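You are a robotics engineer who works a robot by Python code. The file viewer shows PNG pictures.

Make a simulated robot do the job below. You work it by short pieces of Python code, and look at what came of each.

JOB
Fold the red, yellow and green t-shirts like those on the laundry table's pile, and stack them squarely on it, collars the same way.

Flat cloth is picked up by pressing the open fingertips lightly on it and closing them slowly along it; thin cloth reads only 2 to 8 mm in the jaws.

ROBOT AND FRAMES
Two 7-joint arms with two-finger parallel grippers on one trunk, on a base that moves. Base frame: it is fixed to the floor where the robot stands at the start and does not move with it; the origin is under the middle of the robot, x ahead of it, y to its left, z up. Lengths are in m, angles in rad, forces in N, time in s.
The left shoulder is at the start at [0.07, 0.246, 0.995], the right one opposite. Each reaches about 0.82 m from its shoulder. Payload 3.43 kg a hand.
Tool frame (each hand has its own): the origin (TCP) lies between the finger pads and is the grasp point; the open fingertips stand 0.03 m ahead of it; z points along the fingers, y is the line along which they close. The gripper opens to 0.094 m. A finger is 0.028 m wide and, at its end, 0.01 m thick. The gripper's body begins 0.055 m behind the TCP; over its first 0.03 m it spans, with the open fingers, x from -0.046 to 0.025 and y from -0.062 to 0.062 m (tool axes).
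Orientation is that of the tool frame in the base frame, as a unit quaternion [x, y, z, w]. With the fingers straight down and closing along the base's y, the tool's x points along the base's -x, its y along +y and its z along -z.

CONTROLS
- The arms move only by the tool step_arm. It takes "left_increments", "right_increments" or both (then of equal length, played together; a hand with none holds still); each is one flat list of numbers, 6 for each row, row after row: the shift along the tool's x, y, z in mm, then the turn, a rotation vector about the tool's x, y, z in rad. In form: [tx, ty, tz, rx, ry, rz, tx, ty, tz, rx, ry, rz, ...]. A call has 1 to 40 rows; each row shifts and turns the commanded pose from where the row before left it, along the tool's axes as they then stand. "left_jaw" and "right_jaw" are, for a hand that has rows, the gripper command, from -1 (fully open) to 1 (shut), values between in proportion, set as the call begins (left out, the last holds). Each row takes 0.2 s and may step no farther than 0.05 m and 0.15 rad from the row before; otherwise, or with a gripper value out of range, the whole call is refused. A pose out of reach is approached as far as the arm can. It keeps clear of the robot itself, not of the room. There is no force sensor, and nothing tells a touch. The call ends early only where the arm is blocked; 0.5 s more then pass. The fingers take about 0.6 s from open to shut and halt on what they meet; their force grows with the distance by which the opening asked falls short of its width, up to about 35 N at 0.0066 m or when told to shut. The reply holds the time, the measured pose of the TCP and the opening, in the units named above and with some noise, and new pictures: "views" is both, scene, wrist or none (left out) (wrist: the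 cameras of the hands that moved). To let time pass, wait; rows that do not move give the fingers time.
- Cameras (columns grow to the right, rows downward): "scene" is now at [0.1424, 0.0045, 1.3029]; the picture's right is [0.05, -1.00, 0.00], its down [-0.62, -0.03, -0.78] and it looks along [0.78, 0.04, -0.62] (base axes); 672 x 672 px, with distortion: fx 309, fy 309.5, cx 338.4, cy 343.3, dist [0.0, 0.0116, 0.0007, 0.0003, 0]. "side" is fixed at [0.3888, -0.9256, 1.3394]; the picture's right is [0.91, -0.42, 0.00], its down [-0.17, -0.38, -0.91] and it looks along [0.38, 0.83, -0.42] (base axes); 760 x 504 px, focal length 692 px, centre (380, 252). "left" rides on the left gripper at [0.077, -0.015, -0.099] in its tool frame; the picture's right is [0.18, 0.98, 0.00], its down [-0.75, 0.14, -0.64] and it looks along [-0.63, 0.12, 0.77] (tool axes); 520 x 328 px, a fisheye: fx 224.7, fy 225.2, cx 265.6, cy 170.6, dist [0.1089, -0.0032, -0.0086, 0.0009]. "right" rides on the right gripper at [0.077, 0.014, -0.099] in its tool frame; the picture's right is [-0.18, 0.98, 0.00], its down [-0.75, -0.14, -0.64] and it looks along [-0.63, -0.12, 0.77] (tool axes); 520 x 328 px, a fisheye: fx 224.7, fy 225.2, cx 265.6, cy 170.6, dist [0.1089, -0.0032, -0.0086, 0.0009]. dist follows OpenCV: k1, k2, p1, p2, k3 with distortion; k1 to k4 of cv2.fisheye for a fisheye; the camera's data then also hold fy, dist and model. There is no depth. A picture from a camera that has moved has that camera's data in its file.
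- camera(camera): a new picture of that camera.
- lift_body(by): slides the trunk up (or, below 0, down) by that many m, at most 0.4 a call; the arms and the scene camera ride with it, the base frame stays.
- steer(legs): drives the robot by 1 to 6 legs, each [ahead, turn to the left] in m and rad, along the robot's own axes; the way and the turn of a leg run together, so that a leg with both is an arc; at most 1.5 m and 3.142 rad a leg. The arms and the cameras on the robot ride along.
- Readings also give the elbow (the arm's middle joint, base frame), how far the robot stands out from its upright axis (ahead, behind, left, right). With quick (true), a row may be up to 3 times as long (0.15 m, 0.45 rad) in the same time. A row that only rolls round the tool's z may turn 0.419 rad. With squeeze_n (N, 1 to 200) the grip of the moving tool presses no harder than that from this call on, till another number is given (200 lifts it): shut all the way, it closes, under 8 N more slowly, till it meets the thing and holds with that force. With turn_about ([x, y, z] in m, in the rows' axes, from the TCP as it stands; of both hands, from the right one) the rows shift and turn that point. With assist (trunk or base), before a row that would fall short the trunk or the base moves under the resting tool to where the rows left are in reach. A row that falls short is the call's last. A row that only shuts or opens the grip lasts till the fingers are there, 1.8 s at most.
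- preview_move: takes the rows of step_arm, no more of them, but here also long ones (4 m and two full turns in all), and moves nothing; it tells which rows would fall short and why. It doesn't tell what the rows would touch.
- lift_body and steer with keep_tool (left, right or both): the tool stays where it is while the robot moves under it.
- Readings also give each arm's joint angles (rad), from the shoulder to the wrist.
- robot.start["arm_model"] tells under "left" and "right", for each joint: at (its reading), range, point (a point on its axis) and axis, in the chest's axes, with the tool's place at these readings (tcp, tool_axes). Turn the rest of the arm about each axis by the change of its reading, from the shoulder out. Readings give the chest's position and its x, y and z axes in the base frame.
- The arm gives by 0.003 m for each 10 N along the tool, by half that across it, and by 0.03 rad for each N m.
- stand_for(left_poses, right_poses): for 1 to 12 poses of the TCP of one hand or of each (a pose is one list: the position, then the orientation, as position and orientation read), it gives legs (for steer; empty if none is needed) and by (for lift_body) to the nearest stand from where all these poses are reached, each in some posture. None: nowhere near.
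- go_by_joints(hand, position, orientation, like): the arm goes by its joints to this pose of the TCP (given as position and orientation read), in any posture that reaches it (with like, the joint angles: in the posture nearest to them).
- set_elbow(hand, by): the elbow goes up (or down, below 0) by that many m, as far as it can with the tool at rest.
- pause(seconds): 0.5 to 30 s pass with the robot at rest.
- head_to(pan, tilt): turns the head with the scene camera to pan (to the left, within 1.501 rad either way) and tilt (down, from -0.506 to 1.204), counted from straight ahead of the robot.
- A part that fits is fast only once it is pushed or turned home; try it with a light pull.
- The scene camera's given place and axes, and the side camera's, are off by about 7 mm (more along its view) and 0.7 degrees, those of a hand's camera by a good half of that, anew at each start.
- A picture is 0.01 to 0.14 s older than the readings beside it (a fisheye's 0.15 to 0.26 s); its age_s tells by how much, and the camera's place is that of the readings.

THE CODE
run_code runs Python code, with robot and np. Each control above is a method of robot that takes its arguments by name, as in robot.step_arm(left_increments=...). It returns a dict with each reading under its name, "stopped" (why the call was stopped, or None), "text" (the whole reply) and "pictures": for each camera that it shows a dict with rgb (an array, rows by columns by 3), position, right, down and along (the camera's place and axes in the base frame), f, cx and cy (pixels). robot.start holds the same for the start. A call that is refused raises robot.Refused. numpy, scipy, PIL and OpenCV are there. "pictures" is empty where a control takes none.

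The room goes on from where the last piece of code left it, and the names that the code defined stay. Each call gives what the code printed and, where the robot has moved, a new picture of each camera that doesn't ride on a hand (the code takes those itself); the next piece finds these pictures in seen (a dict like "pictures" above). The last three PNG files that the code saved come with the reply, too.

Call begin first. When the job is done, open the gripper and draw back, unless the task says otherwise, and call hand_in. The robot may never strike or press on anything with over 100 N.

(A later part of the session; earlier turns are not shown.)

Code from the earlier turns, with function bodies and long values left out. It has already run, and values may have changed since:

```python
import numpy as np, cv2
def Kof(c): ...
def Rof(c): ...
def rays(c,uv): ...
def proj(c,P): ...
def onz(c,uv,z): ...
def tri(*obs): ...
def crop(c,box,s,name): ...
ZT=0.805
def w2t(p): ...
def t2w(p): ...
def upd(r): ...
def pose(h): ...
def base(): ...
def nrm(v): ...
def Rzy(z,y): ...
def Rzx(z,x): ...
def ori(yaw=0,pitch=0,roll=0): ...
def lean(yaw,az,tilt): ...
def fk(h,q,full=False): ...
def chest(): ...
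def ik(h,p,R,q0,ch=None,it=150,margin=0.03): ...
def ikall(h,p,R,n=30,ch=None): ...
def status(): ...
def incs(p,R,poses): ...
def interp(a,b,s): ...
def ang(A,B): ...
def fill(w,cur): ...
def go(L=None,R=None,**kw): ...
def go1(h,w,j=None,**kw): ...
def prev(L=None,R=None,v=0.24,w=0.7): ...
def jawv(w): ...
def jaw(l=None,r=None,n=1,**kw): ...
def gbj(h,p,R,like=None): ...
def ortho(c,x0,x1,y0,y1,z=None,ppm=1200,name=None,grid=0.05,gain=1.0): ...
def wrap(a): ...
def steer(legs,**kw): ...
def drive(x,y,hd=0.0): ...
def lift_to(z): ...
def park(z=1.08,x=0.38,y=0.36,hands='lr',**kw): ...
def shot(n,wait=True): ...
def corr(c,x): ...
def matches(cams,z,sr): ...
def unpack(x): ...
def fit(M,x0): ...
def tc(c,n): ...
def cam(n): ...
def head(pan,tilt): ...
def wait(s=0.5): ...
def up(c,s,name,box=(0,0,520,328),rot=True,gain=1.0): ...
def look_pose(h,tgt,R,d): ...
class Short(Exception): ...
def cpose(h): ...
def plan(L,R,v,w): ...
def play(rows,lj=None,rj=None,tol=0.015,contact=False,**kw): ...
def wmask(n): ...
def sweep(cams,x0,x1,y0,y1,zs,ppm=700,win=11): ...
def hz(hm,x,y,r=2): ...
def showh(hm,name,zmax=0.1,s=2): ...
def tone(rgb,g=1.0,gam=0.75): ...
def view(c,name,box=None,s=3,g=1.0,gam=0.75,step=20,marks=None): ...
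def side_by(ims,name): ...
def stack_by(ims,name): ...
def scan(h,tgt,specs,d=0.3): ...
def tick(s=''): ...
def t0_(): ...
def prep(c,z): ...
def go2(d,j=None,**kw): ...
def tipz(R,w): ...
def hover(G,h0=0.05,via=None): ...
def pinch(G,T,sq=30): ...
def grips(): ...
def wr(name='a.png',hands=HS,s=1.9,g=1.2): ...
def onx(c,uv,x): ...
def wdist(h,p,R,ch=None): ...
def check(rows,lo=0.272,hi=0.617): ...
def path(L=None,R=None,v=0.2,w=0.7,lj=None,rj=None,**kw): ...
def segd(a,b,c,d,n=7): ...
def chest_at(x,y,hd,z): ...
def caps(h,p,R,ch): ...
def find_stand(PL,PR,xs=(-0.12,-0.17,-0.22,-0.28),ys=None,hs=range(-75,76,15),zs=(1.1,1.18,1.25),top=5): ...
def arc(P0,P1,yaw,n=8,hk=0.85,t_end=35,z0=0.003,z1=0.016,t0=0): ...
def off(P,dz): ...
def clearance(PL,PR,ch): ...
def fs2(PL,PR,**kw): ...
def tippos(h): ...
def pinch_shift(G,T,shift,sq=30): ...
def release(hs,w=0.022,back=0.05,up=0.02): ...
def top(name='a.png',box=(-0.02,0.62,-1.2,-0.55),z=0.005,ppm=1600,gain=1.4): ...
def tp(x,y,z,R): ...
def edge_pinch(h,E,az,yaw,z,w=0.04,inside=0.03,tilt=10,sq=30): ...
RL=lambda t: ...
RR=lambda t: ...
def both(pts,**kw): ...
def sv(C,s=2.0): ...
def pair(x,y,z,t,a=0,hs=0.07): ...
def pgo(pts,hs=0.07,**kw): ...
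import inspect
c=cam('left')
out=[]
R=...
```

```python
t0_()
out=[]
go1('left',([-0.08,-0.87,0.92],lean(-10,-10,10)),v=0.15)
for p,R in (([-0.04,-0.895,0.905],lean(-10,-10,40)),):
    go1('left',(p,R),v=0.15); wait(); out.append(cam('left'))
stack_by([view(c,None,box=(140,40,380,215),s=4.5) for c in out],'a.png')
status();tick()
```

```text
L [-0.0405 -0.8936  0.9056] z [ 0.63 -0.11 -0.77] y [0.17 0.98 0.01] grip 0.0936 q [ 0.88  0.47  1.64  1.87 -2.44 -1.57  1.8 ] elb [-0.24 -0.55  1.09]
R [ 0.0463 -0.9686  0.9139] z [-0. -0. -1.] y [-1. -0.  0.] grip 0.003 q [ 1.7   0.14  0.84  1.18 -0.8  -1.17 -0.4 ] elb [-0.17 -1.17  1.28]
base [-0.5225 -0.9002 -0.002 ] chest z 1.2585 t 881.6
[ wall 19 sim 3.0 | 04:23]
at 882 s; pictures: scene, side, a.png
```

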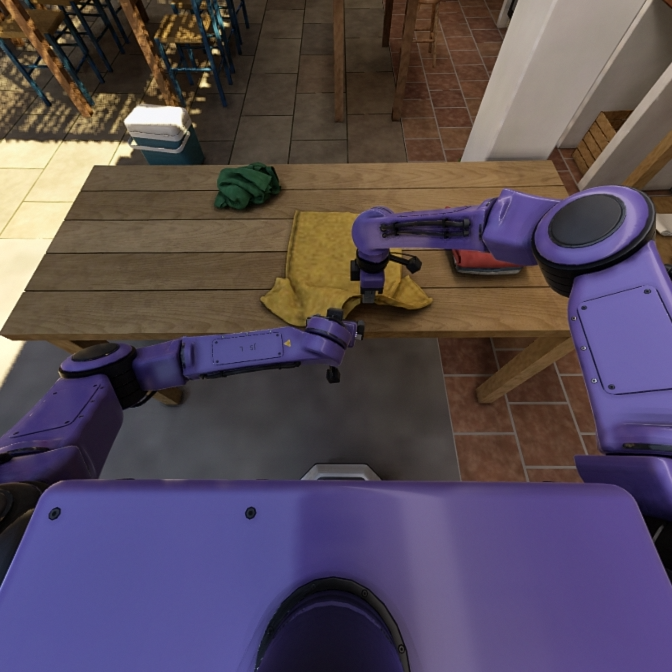

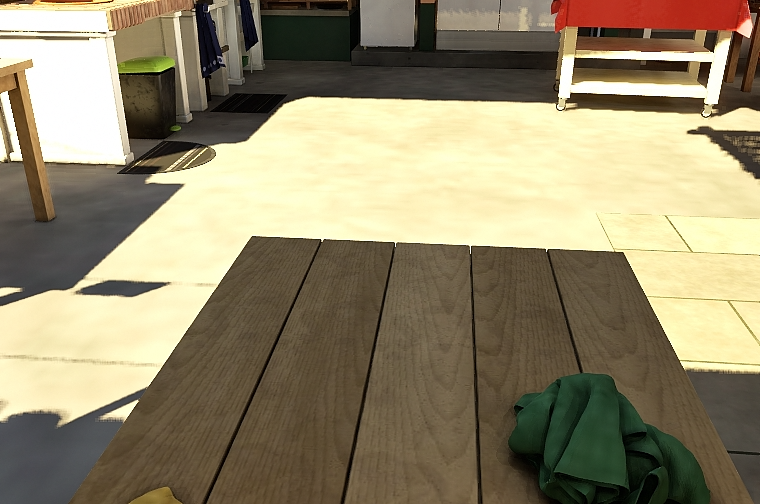

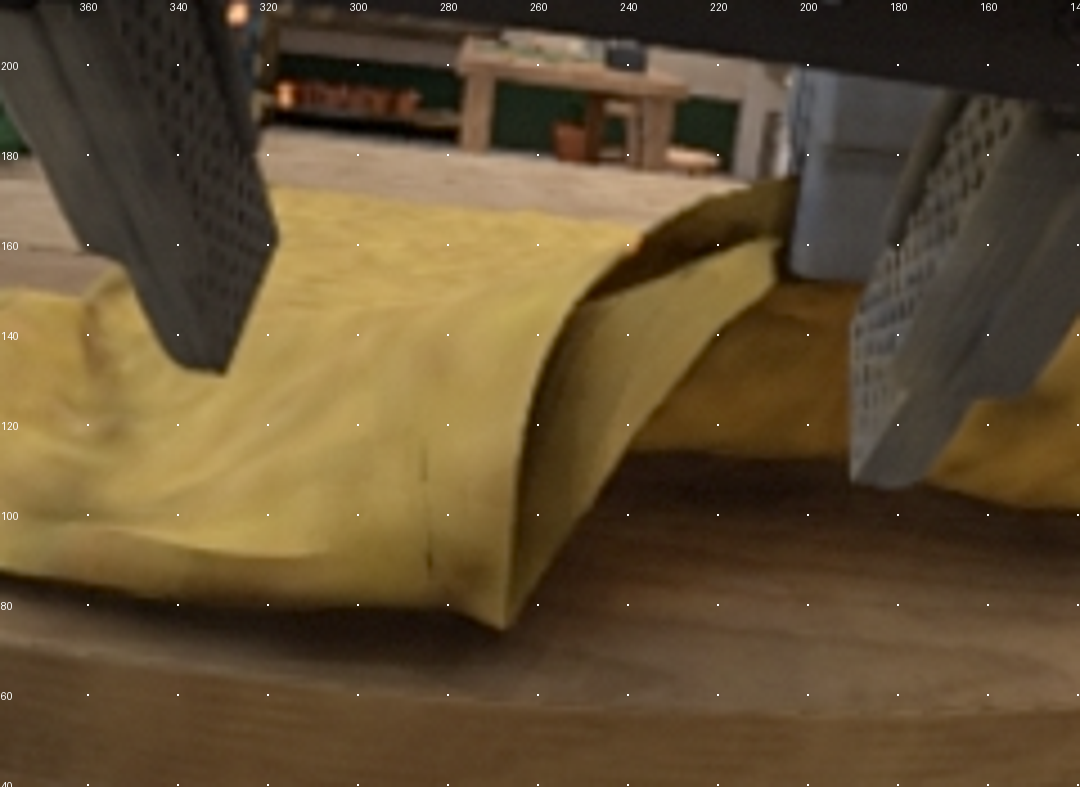

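```python
t0_()
go1('left',([-0.07,-0.86,0.92],lean(-10,-10,30)),v=0.15)
go1('right',tp(0.035,-0.985,0.045,lean(90,0,10)),v=0.12)
jaw(r=jawv(0.03),n=3)
go1('right',([0.03,-1.02,0.95],lean(90,0,10)),v=0.2)
go1('right',([0.03,-1.15,0.98],lean(90,0,0)),v=0.24)
out=[]
for p,R in (([0.03,-0.925,0.87],lean(-10,-10,40)),([0.04,-0.925,0.89],lean(-10,-10,0))):
    go1('left',(p,R),v=0.15); wait(); out.append(cam('left'))
stack_by([view(c,None,box=(120,0,420,160),s=3.5) for c in out],'a.png')
ortho(out[1],-0.03,0.15,-1.08,-0.75,z=ZT+0.006,ppm=2800,name='b.png',gain=1.2)
status();tick()
```

```text
L [ 0.0418 -0.9262  0.8896] z [-0.01 -0.   -1.  ] y [ 0.17  0.98 -0.  ] grip 0.0936 q [ 1.09 -0.02  1.83  0.87 -1.56 -1.75  1.23] elb [-0.19 -0.69  1.13]
R [ 0.029  -1.1504  0.9782] z [-0.    0.01 -1.  ] y [-1.  0.  0.] grip 0.0302 q [ 1.98  0.64  0.72  1.54 -0.84 -1.19 -0.61] elb [-0.22 -1.3   1.34]
base [-0.5225 -0.9002 -0.002 ] chest z 1.2593 t 891.3
[ wall 34 sim 9.7 | 04:24]
at 891 s; pictures: scene, side, a.png, b.png
```

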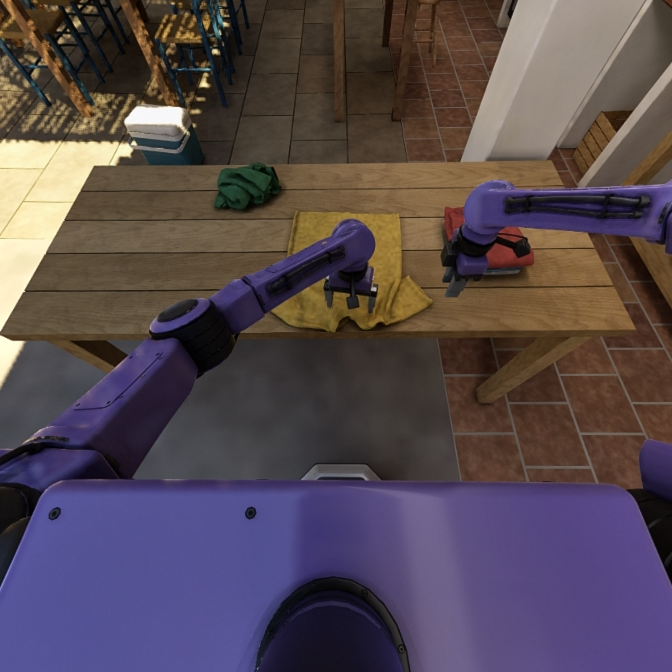

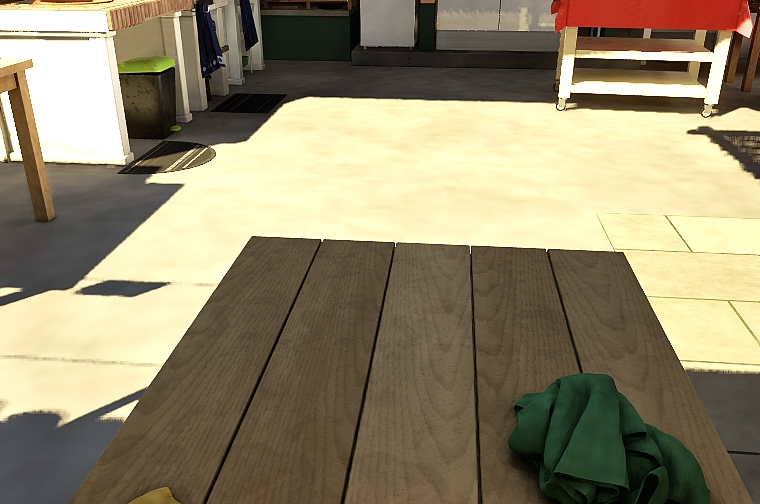

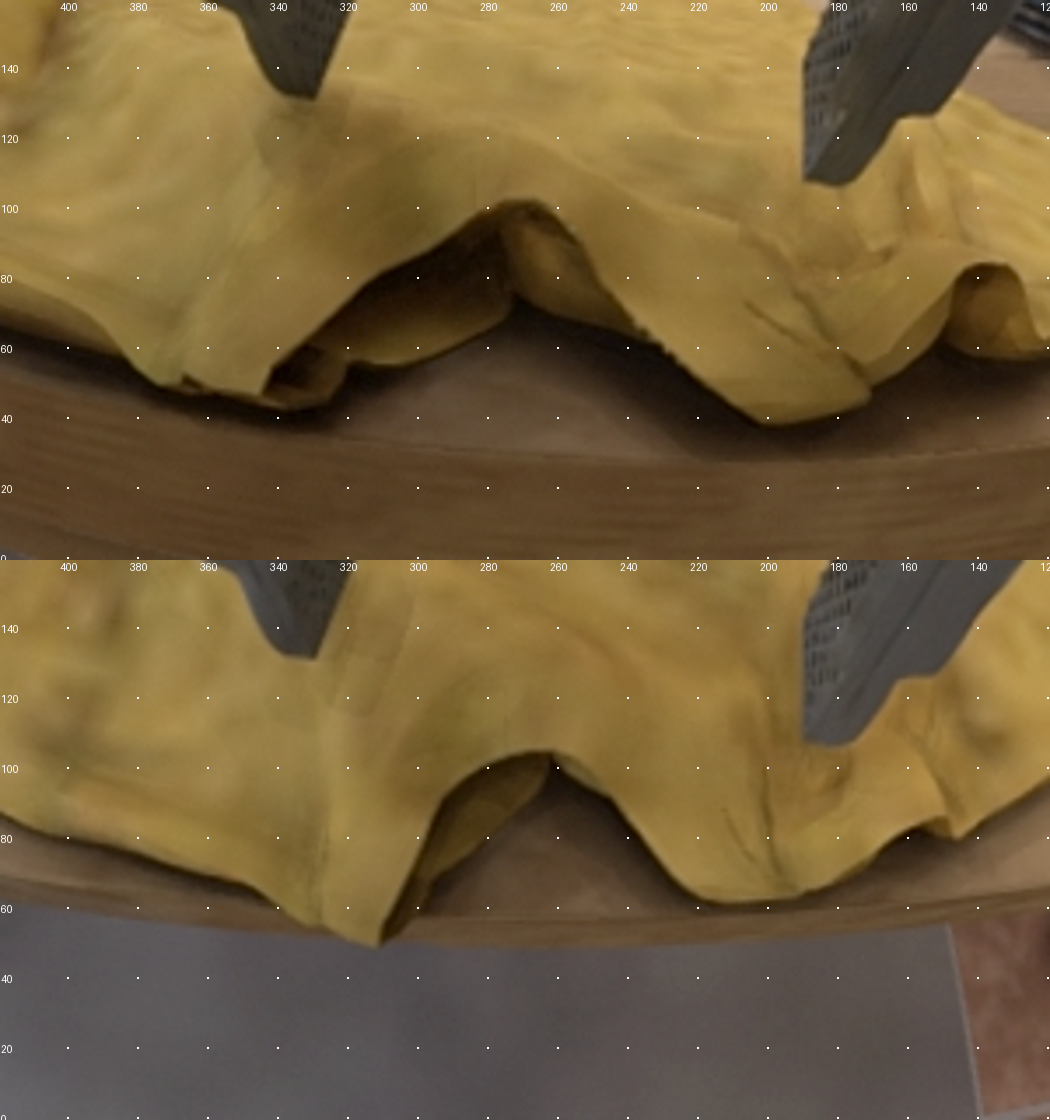

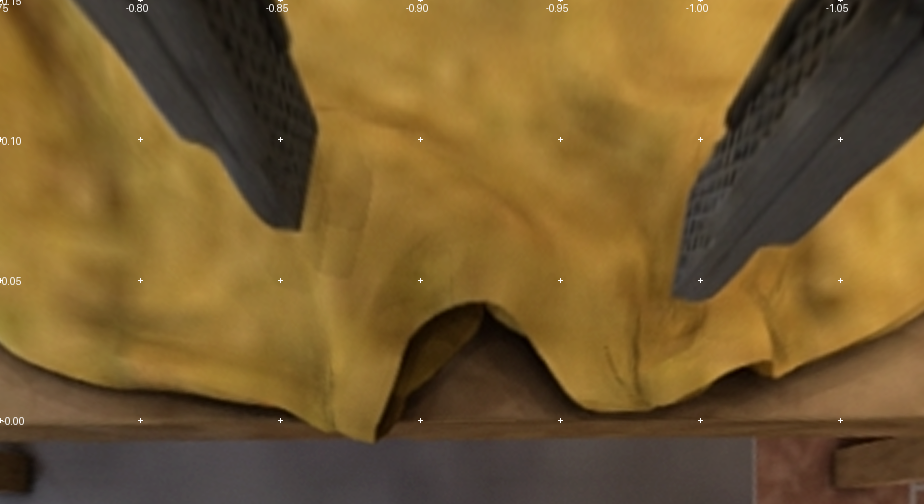

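```python
t0_()
go1('left',([-0.04,-0.83,0.92],lean(-10,-10,20)),v=0.2)
c1=edge_pinch('right',(0.018,-1.025),0,90,0.001,w=0.04,inside=0.026,tilt=0)
p=tippos('right'); print(p)
go1('right',[tp(0.035,-1.03,0.04,lean(90,0,0)),tp(0.07,-1.035,0.11,lean(90,0,0))],v=0.12)
out=[]
for p,R in (([0.0,-0.92,0.89],lean(-10,-10,40)),):
    go1('left',(p,R),v=0.15); wait(); out.append(cam('left'))
stack_by([view(c,None,box=(140,20,380,215),s=4.5) for c in out],'a.png')
status();tick()
```

```text
grip {'left': 0.0936, 'right': 0.0027}
[ 0.0202 -1.0242  0.8024]
L [-0.0003 -0.9225  0.8901] z [ 0.64 -0.12 -0.76] y [ 0.18  0.98 -0.  ] grip 0.0936 q [ 0.89  0.34  1.66  1.64 -2.48 -1.44  1.7 ] elb [-0.23 -0.59  1.08]
R [ 0.0694 -1.0353  0.9338] z [-0.01  0.   -1.  ] y [-1.    0.    0.01] grip 0.0026 q [ 1.75  0.27  0.81  1.18 -0.74 -1.19 -0.55] elb [-0.17 -1.2   1.29]
base [-0.5225 -0.9002 -0.002 ] chest z 1.261 t 901.1
[ wall 79 sim 9.8 | 04:26]
at 901 s; pictures: scene, side, a.png
```

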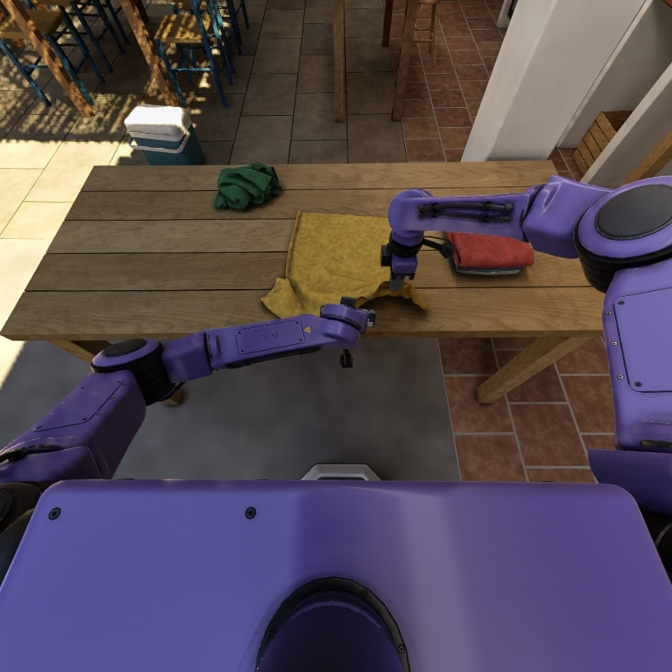

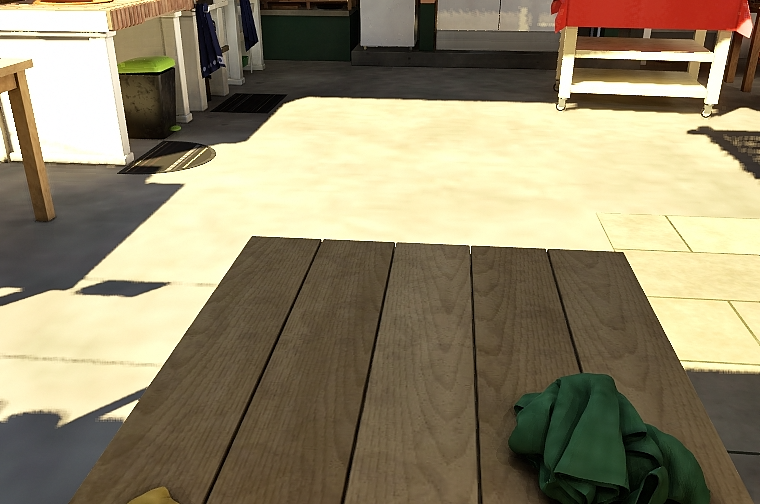

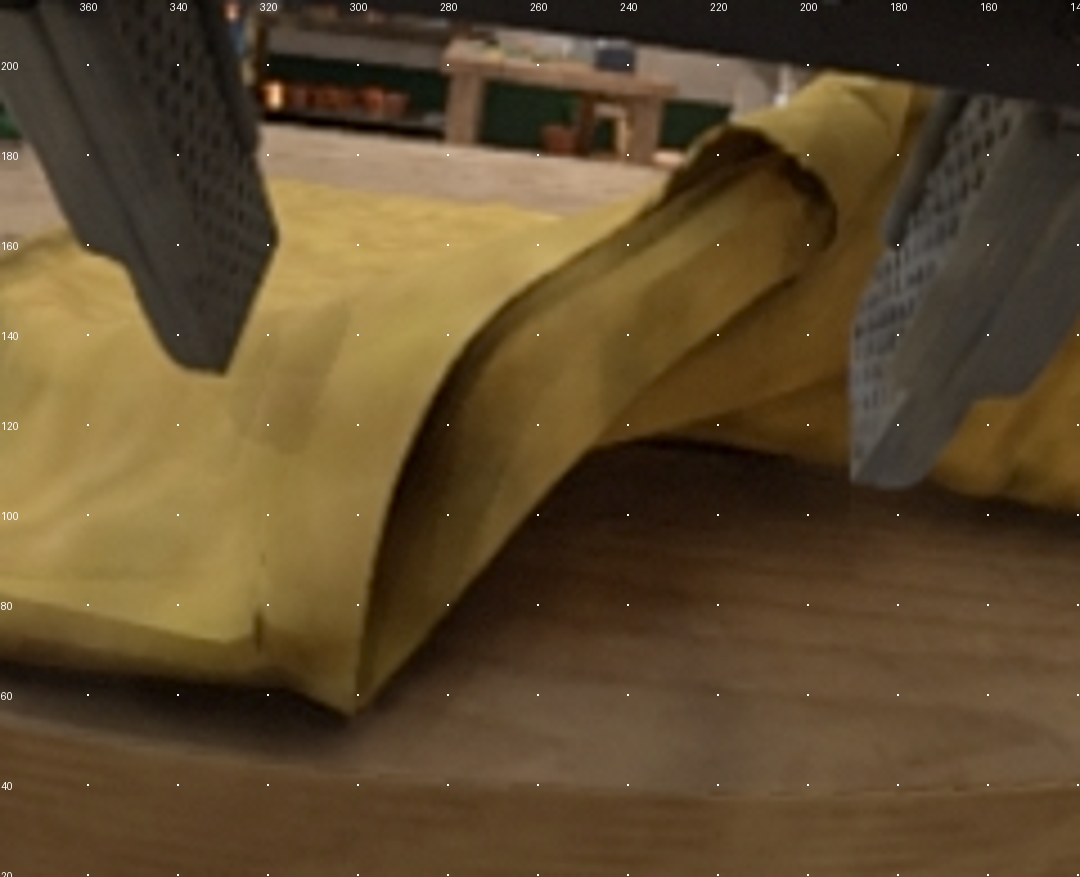

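```python
t0_()
N=[out[0]]
for p,R in (([-0.005,-0.975,0.905],lean(0,0,50)),([0.0,-0.97,0.94],lean(0,0,25))):
    go1('left',(p,R),v=0.15); wait(); N.append(cam('left'))
stack_by([view(c,None,box=(170,60,350,200),s=5,step=10) for c in N[1:]],'a.png')
status();tick()
```

```text
L [ 0.001  -0.9705  0.9394] z [ 0.42 -0.   -0.91] y [-0.  1. -0.] grip 0.0936 q [ 0.95  0.08  1.84  1.44 -2.04 -1.85  1.83] elb [-0.21 -0.66  1.1 ]
R [ 0.0683 -1.0344  0.9349] z [-0.01  0.   -1.  ] y [-1.    0.    0.01] grip 0.0026 q [ 1.75  0.27  0.81  1.18 -0.74 -1.19 -0.55] elb [-0.17 -1.2   1.29]
base [-0.5225 -0.9002 -0.002 ] chest z 1.2593 t 904.6
[ wall 48 sim 3.5 | 04:28]
at 905 s; pictures: scene, side, a.png
```

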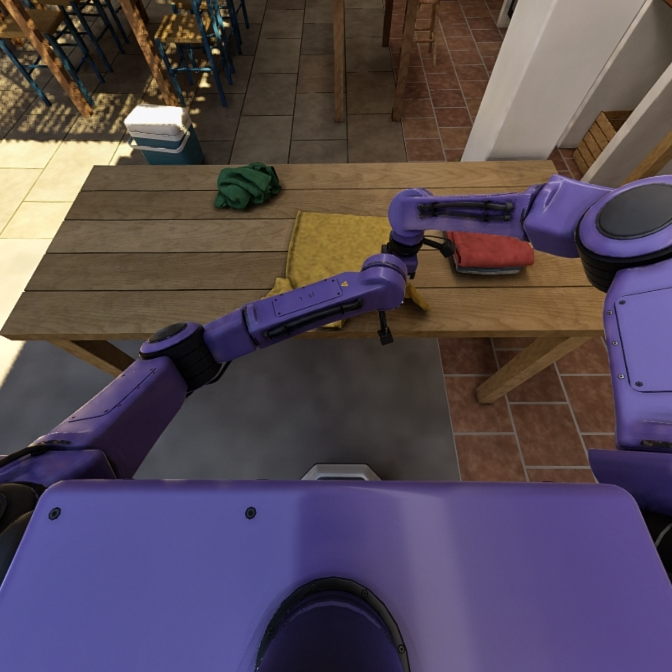

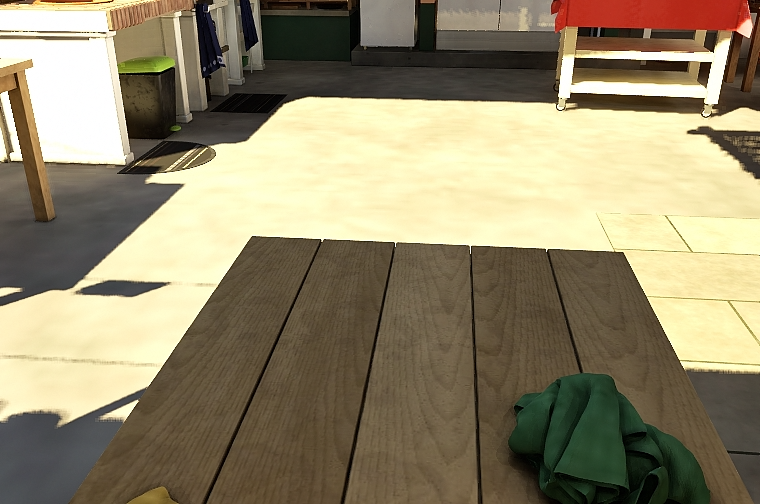

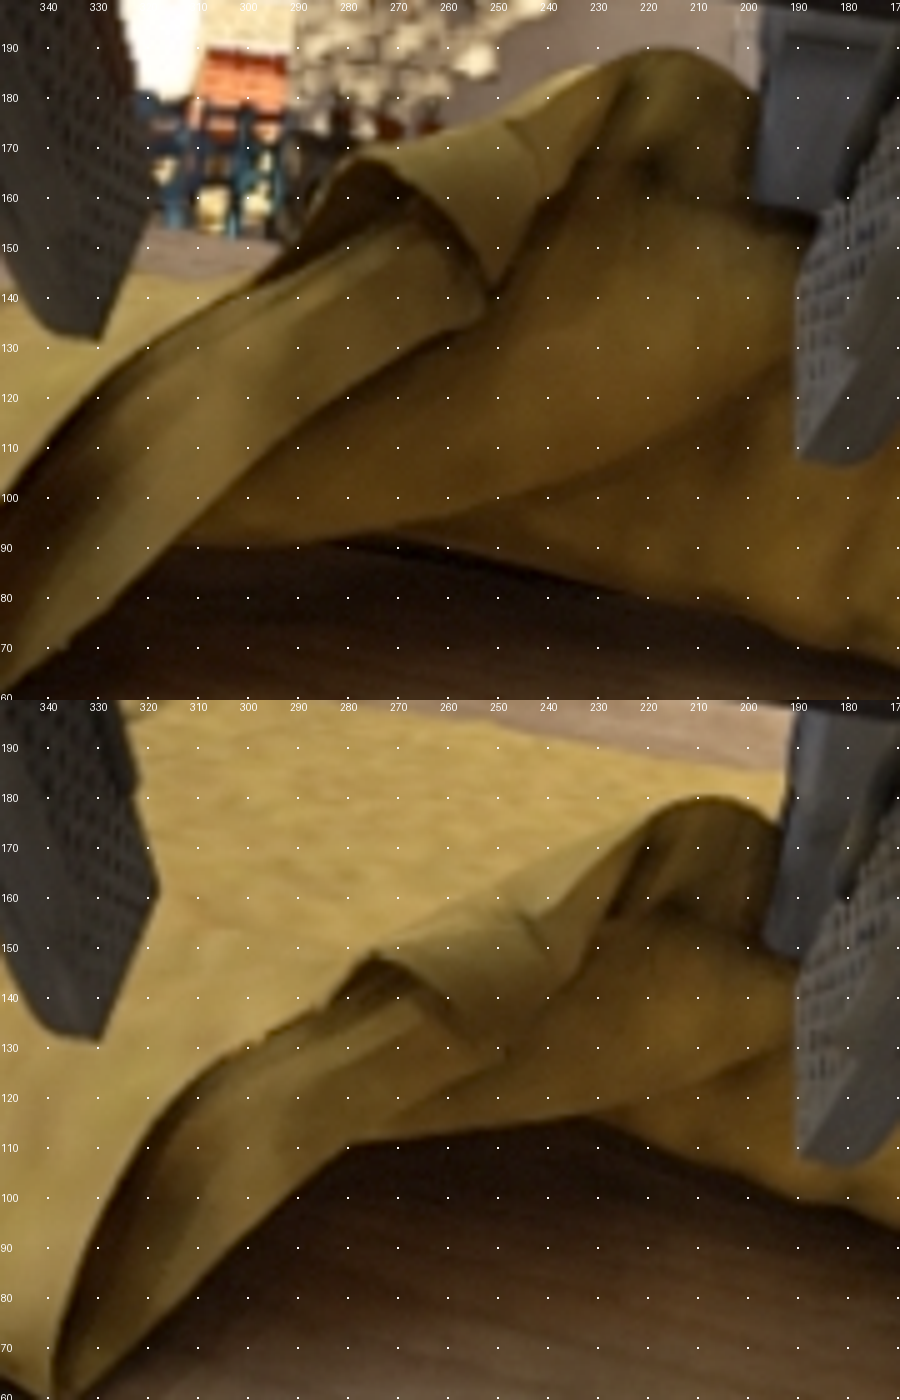

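```python
stack_by([view(c,None,box=(180,40,380,200),s=3.6,step=10) for c in N],'a.png')
for nm,o in (('leftpt',[(N[0],(301,56)),(N[2],(338,57))]),('apex',[(N[0],(215,186)),(N[1],(275,167)),(N[2],(274,149))]),('tip',[(N[0],(195,162)),(N[1],(251,140)),(N[2],(249,130))])):
    p,e=tri(*o); print(nm,(p-[0,0,ZT]).round(4),np.round(e,4))
```

```text
leftpt [ 0.008  -0.9002  0.0056] [0.0002 0.0002]
apex [ 0.0418 -0.954   0.1036] [0.0011 0.0004 0.0013]
tip [ 0.0477 -0.9761  0.0848] [0.0005 0.0003 0.0006]
at 905 s; pictures: a.png
```

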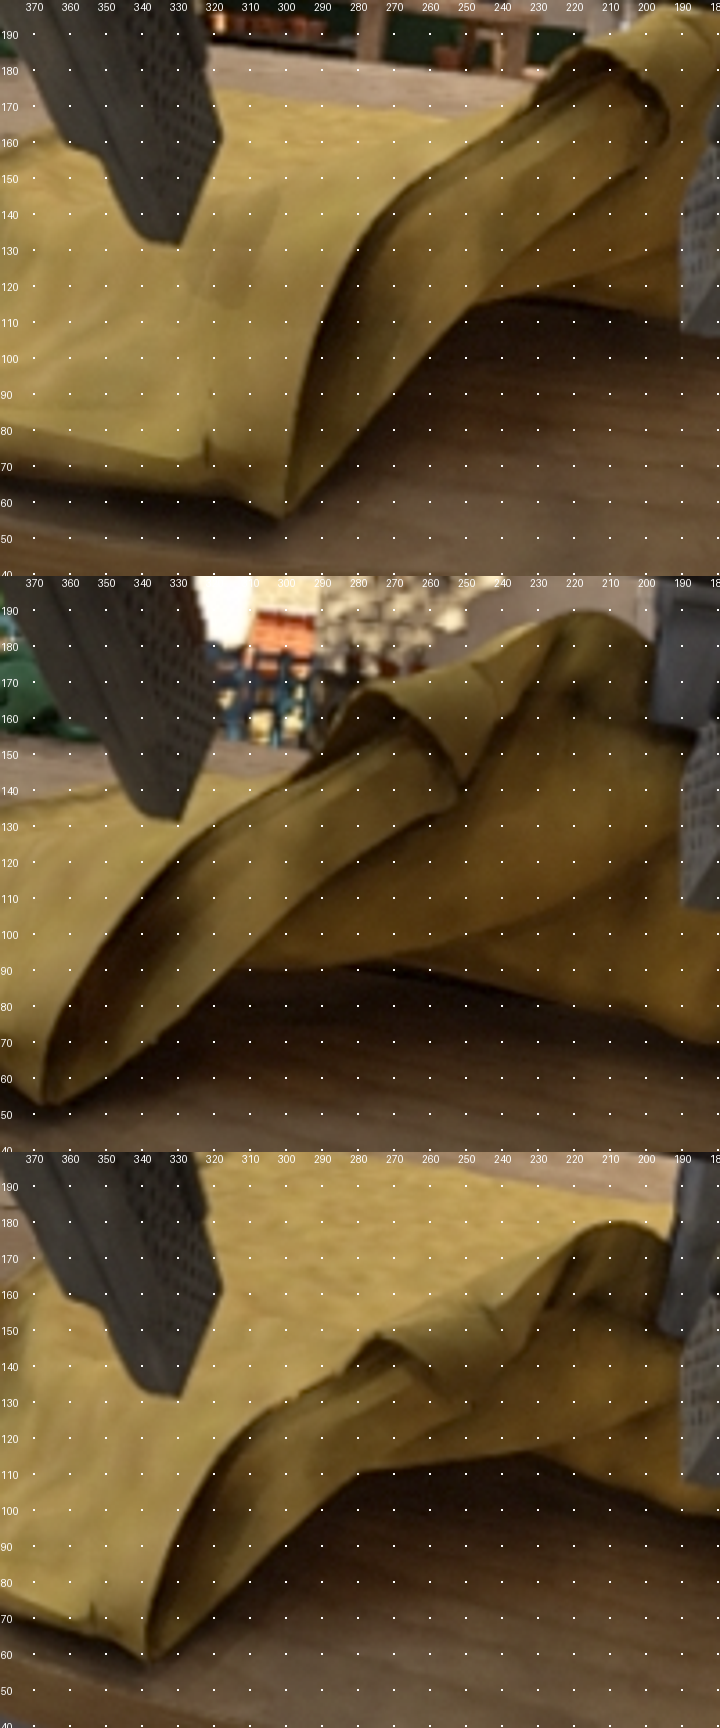

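```python
t0_()
go1('left',([-0.02,-0.85,0.96],lean(-30,0,10)),v=0.24)
path(L=[([0.08,-0.66,0.98],lean(-90,0,0))],R=[tp(0.04,-1.04,0.04,lean(90,0,0))],v=0.2,lj=jawv(0.04))
r=upd(robot.steer(legs=[[0.22,0]],keep_tool='both')); status()
c=top('a.png',box=(-0.03,0.6,-1.22,-0.57)); tick()
```

```text
L [ 0.0789 -0.6582  0.9784] z [-0.   -0.01 -1.  ] y [ 1. -0. -0.] grip 0.0406 q [ 0.83  1.2   2.05  2.25 -1.3  -1.89  0.03] elb [-0.12 -0.39  1.18]
R [ 0.0401 -1.0395  0.8694] z [ 0.  0. -1.] y [-1. -0.  0.] grip 0.0026 q [ 1.98  0.28  0.48  2.13 -1.58 -0.64  0.3 ] elb [ 0.03 -1.21  1.35]
base [-0.3034 -0.8994  0.001 ] chest z 1.2591 t 913.8
[ wall 144 sim 9.2 | 04:32]
at 914 s; pictures: scene, side, a.png
```

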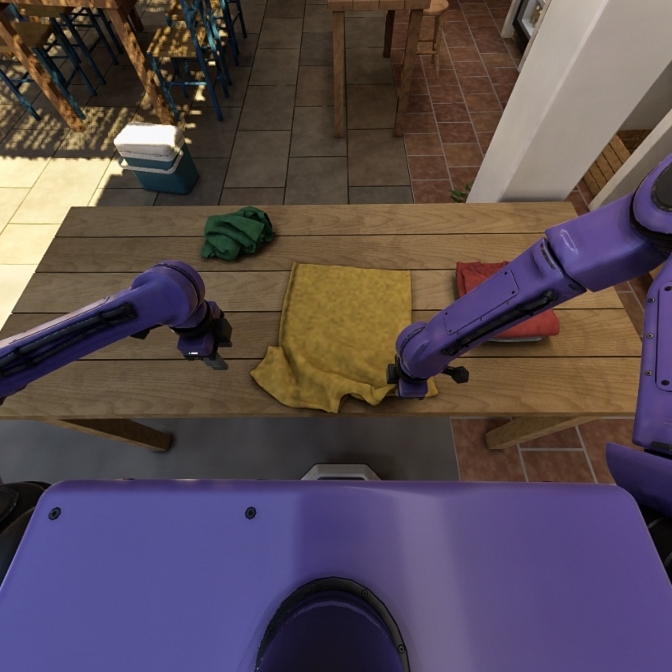

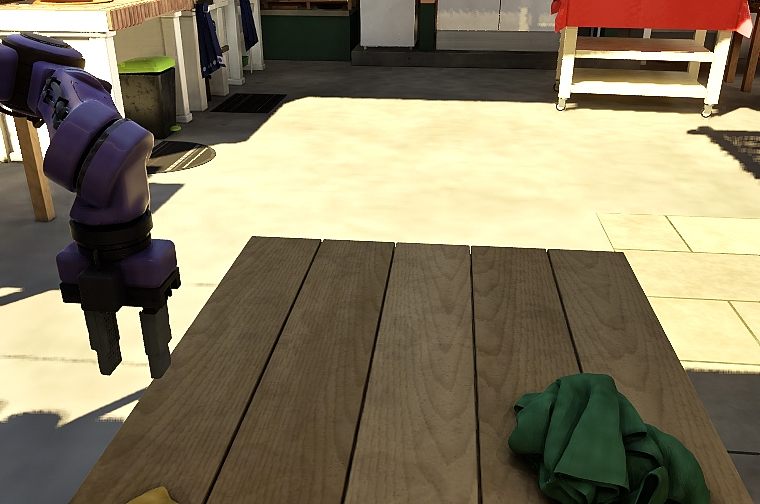

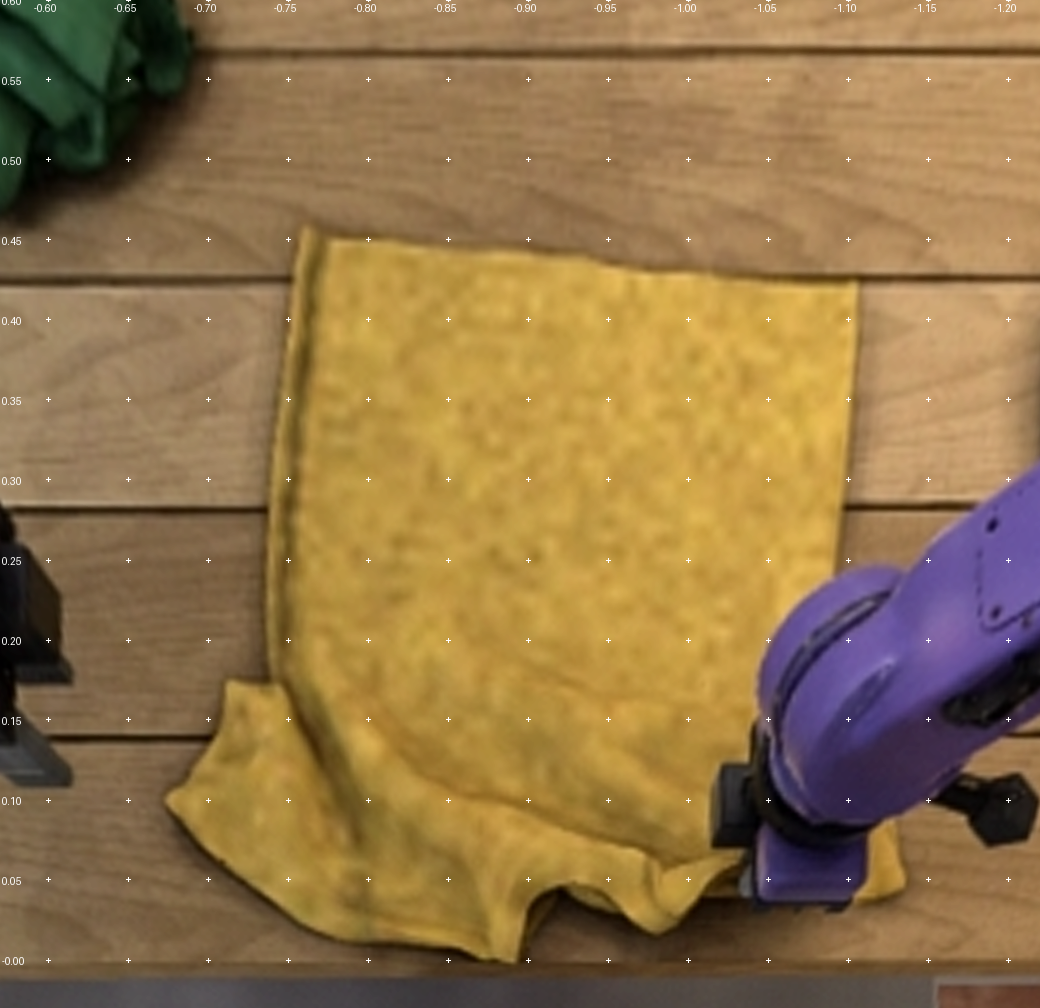

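```python
t0_()
c1=edge_pinch('left',(0.012,-0.803),0,-90,0.001,w=0.036,inside=0.027,tilt=0)
print(tippos('left'),tippos('right')); tick()
P=[pair(*p,hs=0.125) for p in [(0.25,-1.05,0.50,45,-80),(0.25,-1.03,0.44,45,-80),(0.25,-0.80,0.17,35,-80),(0.25,-0.66,0.025,25,-80)]]
o=fs2([p[0] for p in P],[p[1] for p in P],xs=(-0.15,-0.2,-0.28),ys=np.arange(-0.8,-0.2,0.05),hs=range(-70,-20,10),zs=(1.2,1.26,1.3))
P=[pair(*p,hs=0.145) for p in [(0.25,-0.68,0.0,0,95),(0.25,-0.72,0.15,10,90),(0.28,-0.8,0.35,30,70),(0.30,-0.8,0.52,45,50)]]
o=fs2([p[0] for p in P],[p[1] for p in P],xs=(-0.15,-0.2,-0.28),ys=np.arange(-1.3,-0.7,0.05),hs=range(30,76,10),zs=(1.2,1.26,1.3))
```

```text
grip {'left': 0.0023, 'right': 0.0026}
[ 0.0167 -0.8043  0.8032] [ 0.0401 -1.0416  0.8397]
[ wall 55 sim 4.4 | 04:33]
   [0.006, 0.02, 0.003, -0.15, -0.55, -40.0, 1.26]
   [0.006, 0.02, 0.002, -0.15, -0.45, -60.0, 1.2]
   [0.005, 0.028, 0.002, -0.15, -0.5, -50.0, 1.26]
   [0.005, 0.005, 0.006, -0.15, -0.5, -50.0, 1.2]
   [0.002, 0.074, 0.001, -0.15, -0.45, -50.0, 1.3]
   [0.064, 0.066, 0.026, -0.15, -1.05, 60.0, 1.26]
   [0.063, 0.066, 0.025, -0.15, -1.05, 60.0, 1.2]
   [0.045, 0.045, 0.033, -0.15, -1.0, 50.0, 1.2]
   [0.045, 0.045, 0.024, -0.15, -1.0, 50.0, 1.26]
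   [0.043, 0.077, 0.017, -0.2, -1.0, 50.0, 1.2]
at 918 s; pictures: scene, side
```

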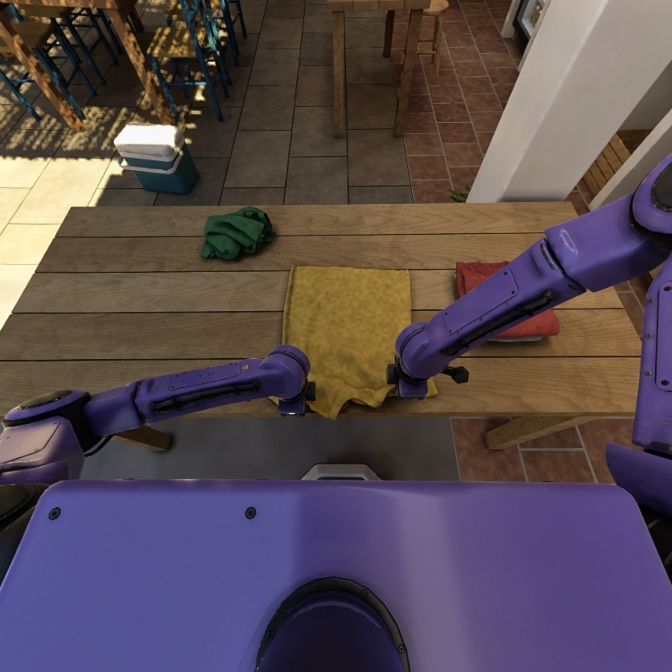

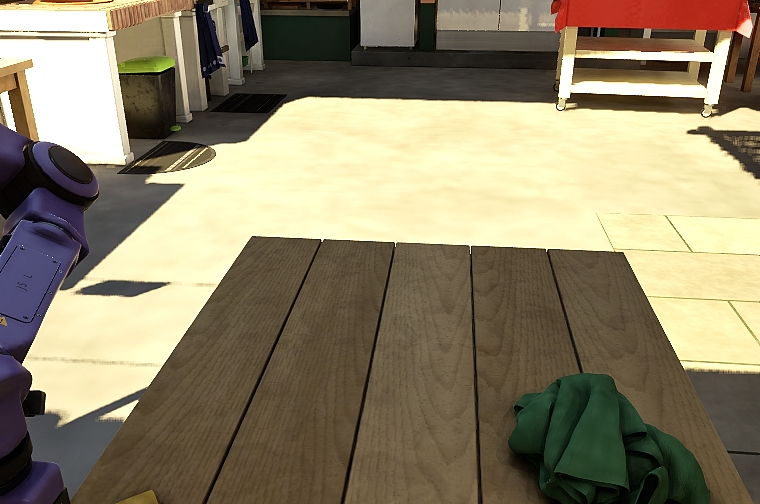

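```python
def lay_path(xe,ye,a,L0=0.30,hs=0.125,l0=40,l1=15):
    d=np.array([np.cos(np.radians(a)),np.sin(np.radians(a))]); e=np.array([xe,ye])
    return [(*(e+d*L0),0.50,l0,a),(*(e+d*(L0-0.02)),0.42,l0,a),(*(e+d*0.13),0.16,(l0+l1)/2,a),(*e,0.025,l1,a)]
for a in (-65,-75):
  for xe,ye in ((0.2,-0.72),(0.22,-0.76)):
    P=[pair(*p,hs=0.125) for p in lay_path(xe,ye,a)]
    print(a,xe,ye)
    o=fs2([p[0] for p in P],[p[1] for p in P],xs=(-0.15,-0.2,-0.25),ys=np.arange(-0.9,-0.4,0.05),hs=range(-60,1,10),zs=(1.26,),top=3)
for a in (105,115):
    P=[pair(*p,hs=0.145) for p in [(0.2,-0.72,0.0,0,a),(0.2,-0.75,0.15,10,a-5),(0.26,-0.8,0.35,30,75),(0.30,-0.75,0.52,45,55)]]
    print(a); o=fs2([p[0] for p in P],[p[1] for p in P],xs=(-0.15,-0.2,-0.28),ys=np.arange(-1.3,-0.7,0.05),hs=range(30,76,10),zs=(1.2,1.26),top=3)
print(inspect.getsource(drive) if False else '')
```

```text
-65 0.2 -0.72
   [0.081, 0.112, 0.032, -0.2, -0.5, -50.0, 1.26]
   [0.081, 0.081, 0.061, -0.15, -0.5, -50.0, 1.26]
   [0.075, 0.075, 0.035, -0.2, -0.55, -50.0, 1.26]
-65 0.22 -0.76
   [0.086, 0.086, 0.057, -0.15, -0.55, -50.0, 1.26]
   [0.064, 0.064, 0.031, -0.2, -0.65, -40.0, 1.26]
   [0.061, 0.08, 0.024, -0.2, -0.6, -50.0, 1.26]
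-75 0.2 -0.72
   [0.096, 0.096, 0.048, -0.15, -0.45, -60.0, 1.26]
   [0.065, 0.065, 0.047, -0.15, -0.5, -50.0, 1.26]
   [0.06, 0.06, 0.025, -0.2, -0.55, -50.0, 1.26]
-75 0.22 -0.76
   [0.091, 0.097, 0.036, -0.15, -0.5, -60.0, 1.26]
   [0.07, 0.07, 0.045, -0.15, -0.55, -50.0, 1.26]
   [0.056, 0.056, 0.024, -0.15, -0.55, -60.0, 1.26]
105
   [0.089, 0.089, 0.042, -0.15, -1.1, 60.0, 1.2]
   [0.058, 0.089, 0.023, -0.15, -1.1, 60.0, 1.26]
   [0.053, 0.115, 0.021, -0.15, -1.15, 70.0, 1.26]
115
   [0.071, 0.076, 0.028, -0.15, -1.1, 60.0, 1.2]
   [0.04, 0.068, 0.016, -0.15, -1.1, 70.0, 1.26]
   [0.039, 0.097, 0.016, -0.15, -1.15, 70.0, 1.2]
at 918 s; pictures: none, as the robot has not moved
```

```python
t0_()
pgo([(0.06,-0.922,0.08,5,0),(0.22,-0.915,0.32,30,0),(0.31,-0.90,0.52,45,0)],hs=0.124,v=0.24)
grips(); tick()
c=cam('scene'); view(c,'a.png',box=(150,0,530,400),s=2.4)
```

```text
off left [-0.0046 -0.001   0.0069] 0.011
grip {'left': 0.0023, 'right': 0.0026}
[ wall 51 sim 3.5 | 04:35]
at 922 s; pictures: scene, side, a.png
```

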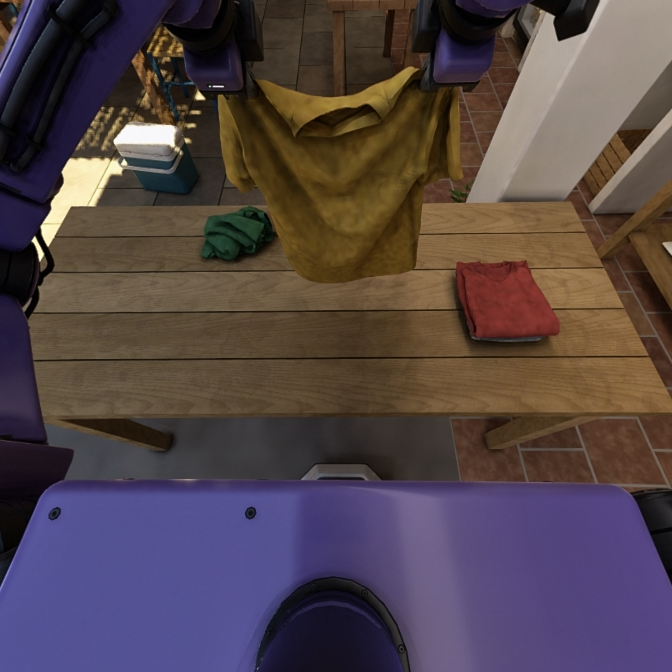

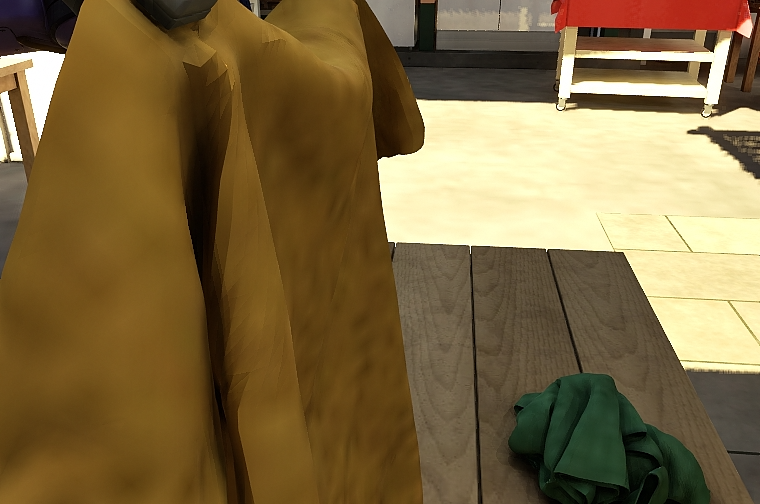

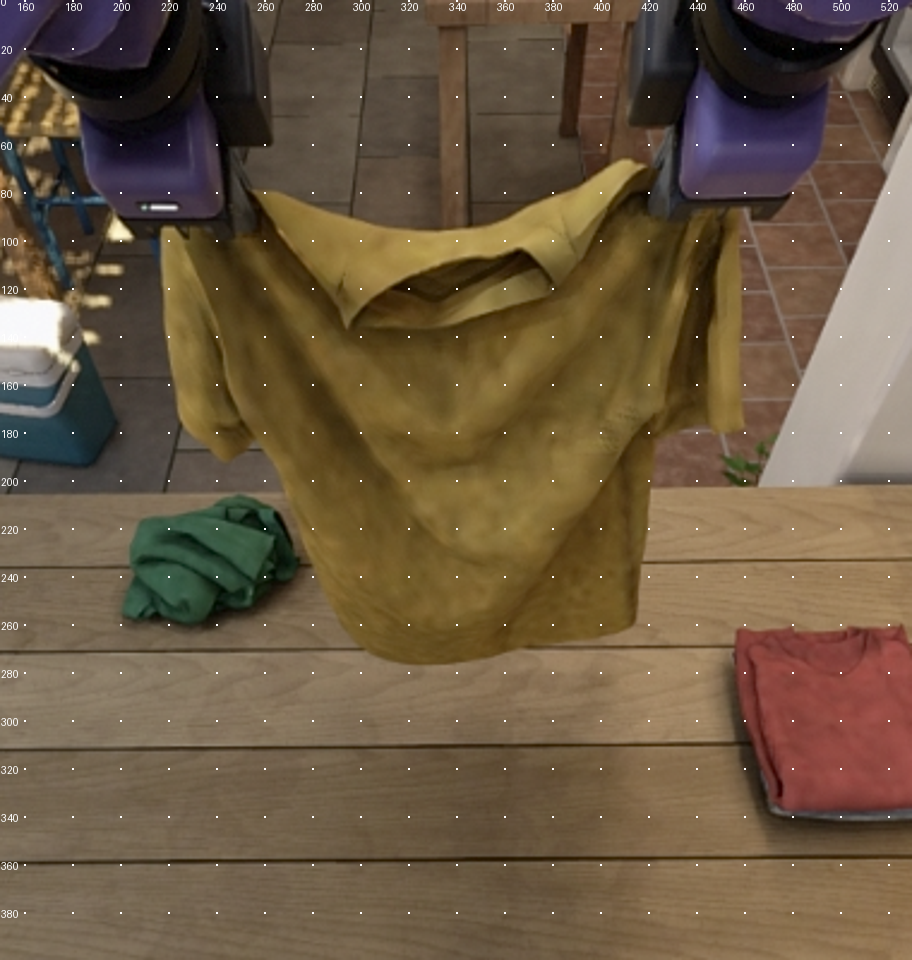

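```python
t0_()
pgo([(0.325,-0.90,0.52,45,0)],hs=0.135,v=0.1)
lift_to(1.33); status()
drive(-0.17,-0.56,np.radians(-48)); status(); grips(); tick()
print(tippos('left'),tippos('right'))
```

```text
L [ 0.3023 -0.765   1.3409] z [ 0.7   0.   -0.71] y [0.71 0.   0.7 ] grip 0.0023 q [ 1.61  0.55  2.14  1.65 -1.44 -2.14  0.05] elb [ 0.03 -0.53  1.29]
R [ 0.3036 -1.0359  1.3398] z [ 0.71 -0.   -0.71] y [-0.71  0.   -0.71] grip 0.0026 q [ 2.66  0.43  0.79  1.65 -0.99 -1.08 -0.28] elb [-0.09 -1.25  1.49]
base [-0.3034 -0.8994  0.001 ] chest z 1.2591 t 925.7
STOPPED: stopped in leg 2: the robot was blocked (the scanner: something stands in the base's way); the commanded pose is now the measured one
base [-0.174 -0.58  -1.954]
L [-0.2733 -1.1944  1.3392] z [-0.26 -0.66 -0.71] y [-0.26 -0.66  0.71] grip 0.0023 q [ 1.61  0.55  2.14  1.66 -1.44 -2.13  0.04] elb [ 0.05 -1.03  1.29]
R [-0.5255 -1.0944  1.3403] z [-0.27 -0.66 -0.71] y [ 0.26  0.65 -0.71] grip 0.0026 q [ 2.66  0.43  0.79  1.64 -0.99 -1.08 -0.27] elb [-0.58 -0.65  1.49]
base [-0.174 -0.58  -1.954] chest z 1.2596 t 937.2
grip {'left': 0.0023, 'right': 0.0026}
[ wall 129 sim 15.5 | 04:38]
[-0.2812 -1.2141  1.318 ] [-0.5335 -1.1141  1.3191]
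at 937 s; pictures: scene, side
```

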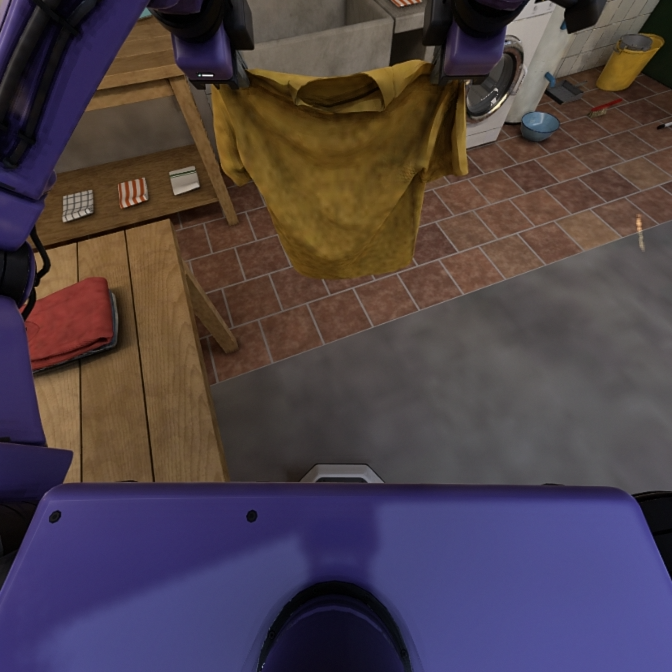

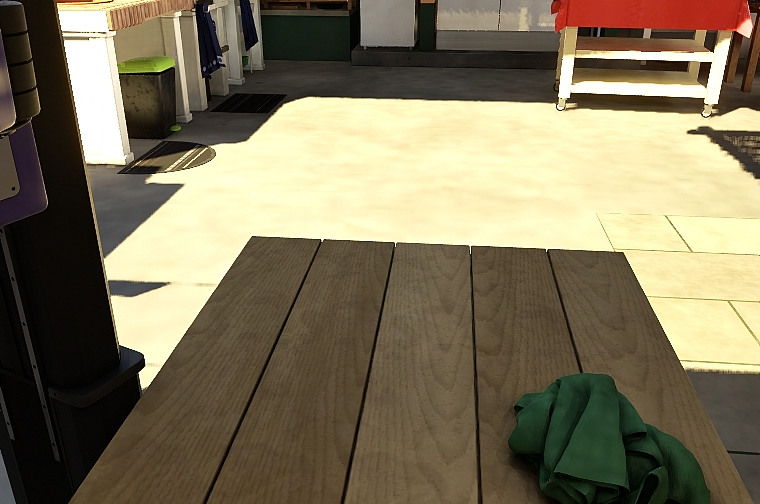

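```python
t0_()
steer([[0,np.radians(64)]]); status(); tick()
c=cam('scene'); ortho(c,0.05,0.55,-1.55,-1.05,z=ZT+0.06,ppm=1800,name='a.png',gain=1.4)
```

```text
L [ 0.3342 -0.9337  1.3393] z [ 0.48 -0.52 -0.71] y [ 0.48 -0.52  0.71] grip 0.0023 q [ 1.62  0.55  2.14  1.65 -1.44 -2.12  0.03] elb [ 0.33 -0.57  1.29]
R [ 0.1378 -1.1183  1.3403] z [ 0.48 -0.52 -0.71] y [-0.48  0.52 -0.71] grip 0.0026 q [ 2.66  0.43  0.79  1.64 -0.98 -1.08 -0.28] elb [-0.29 -0.97  1.49]
base [-0.1773 -0.5809 -0.825 ] chest z 1.2591 t 941.0
[ wall 34 sim 3.8 | 04:39]
at 941 s; pictures: scene, side, a.png
```

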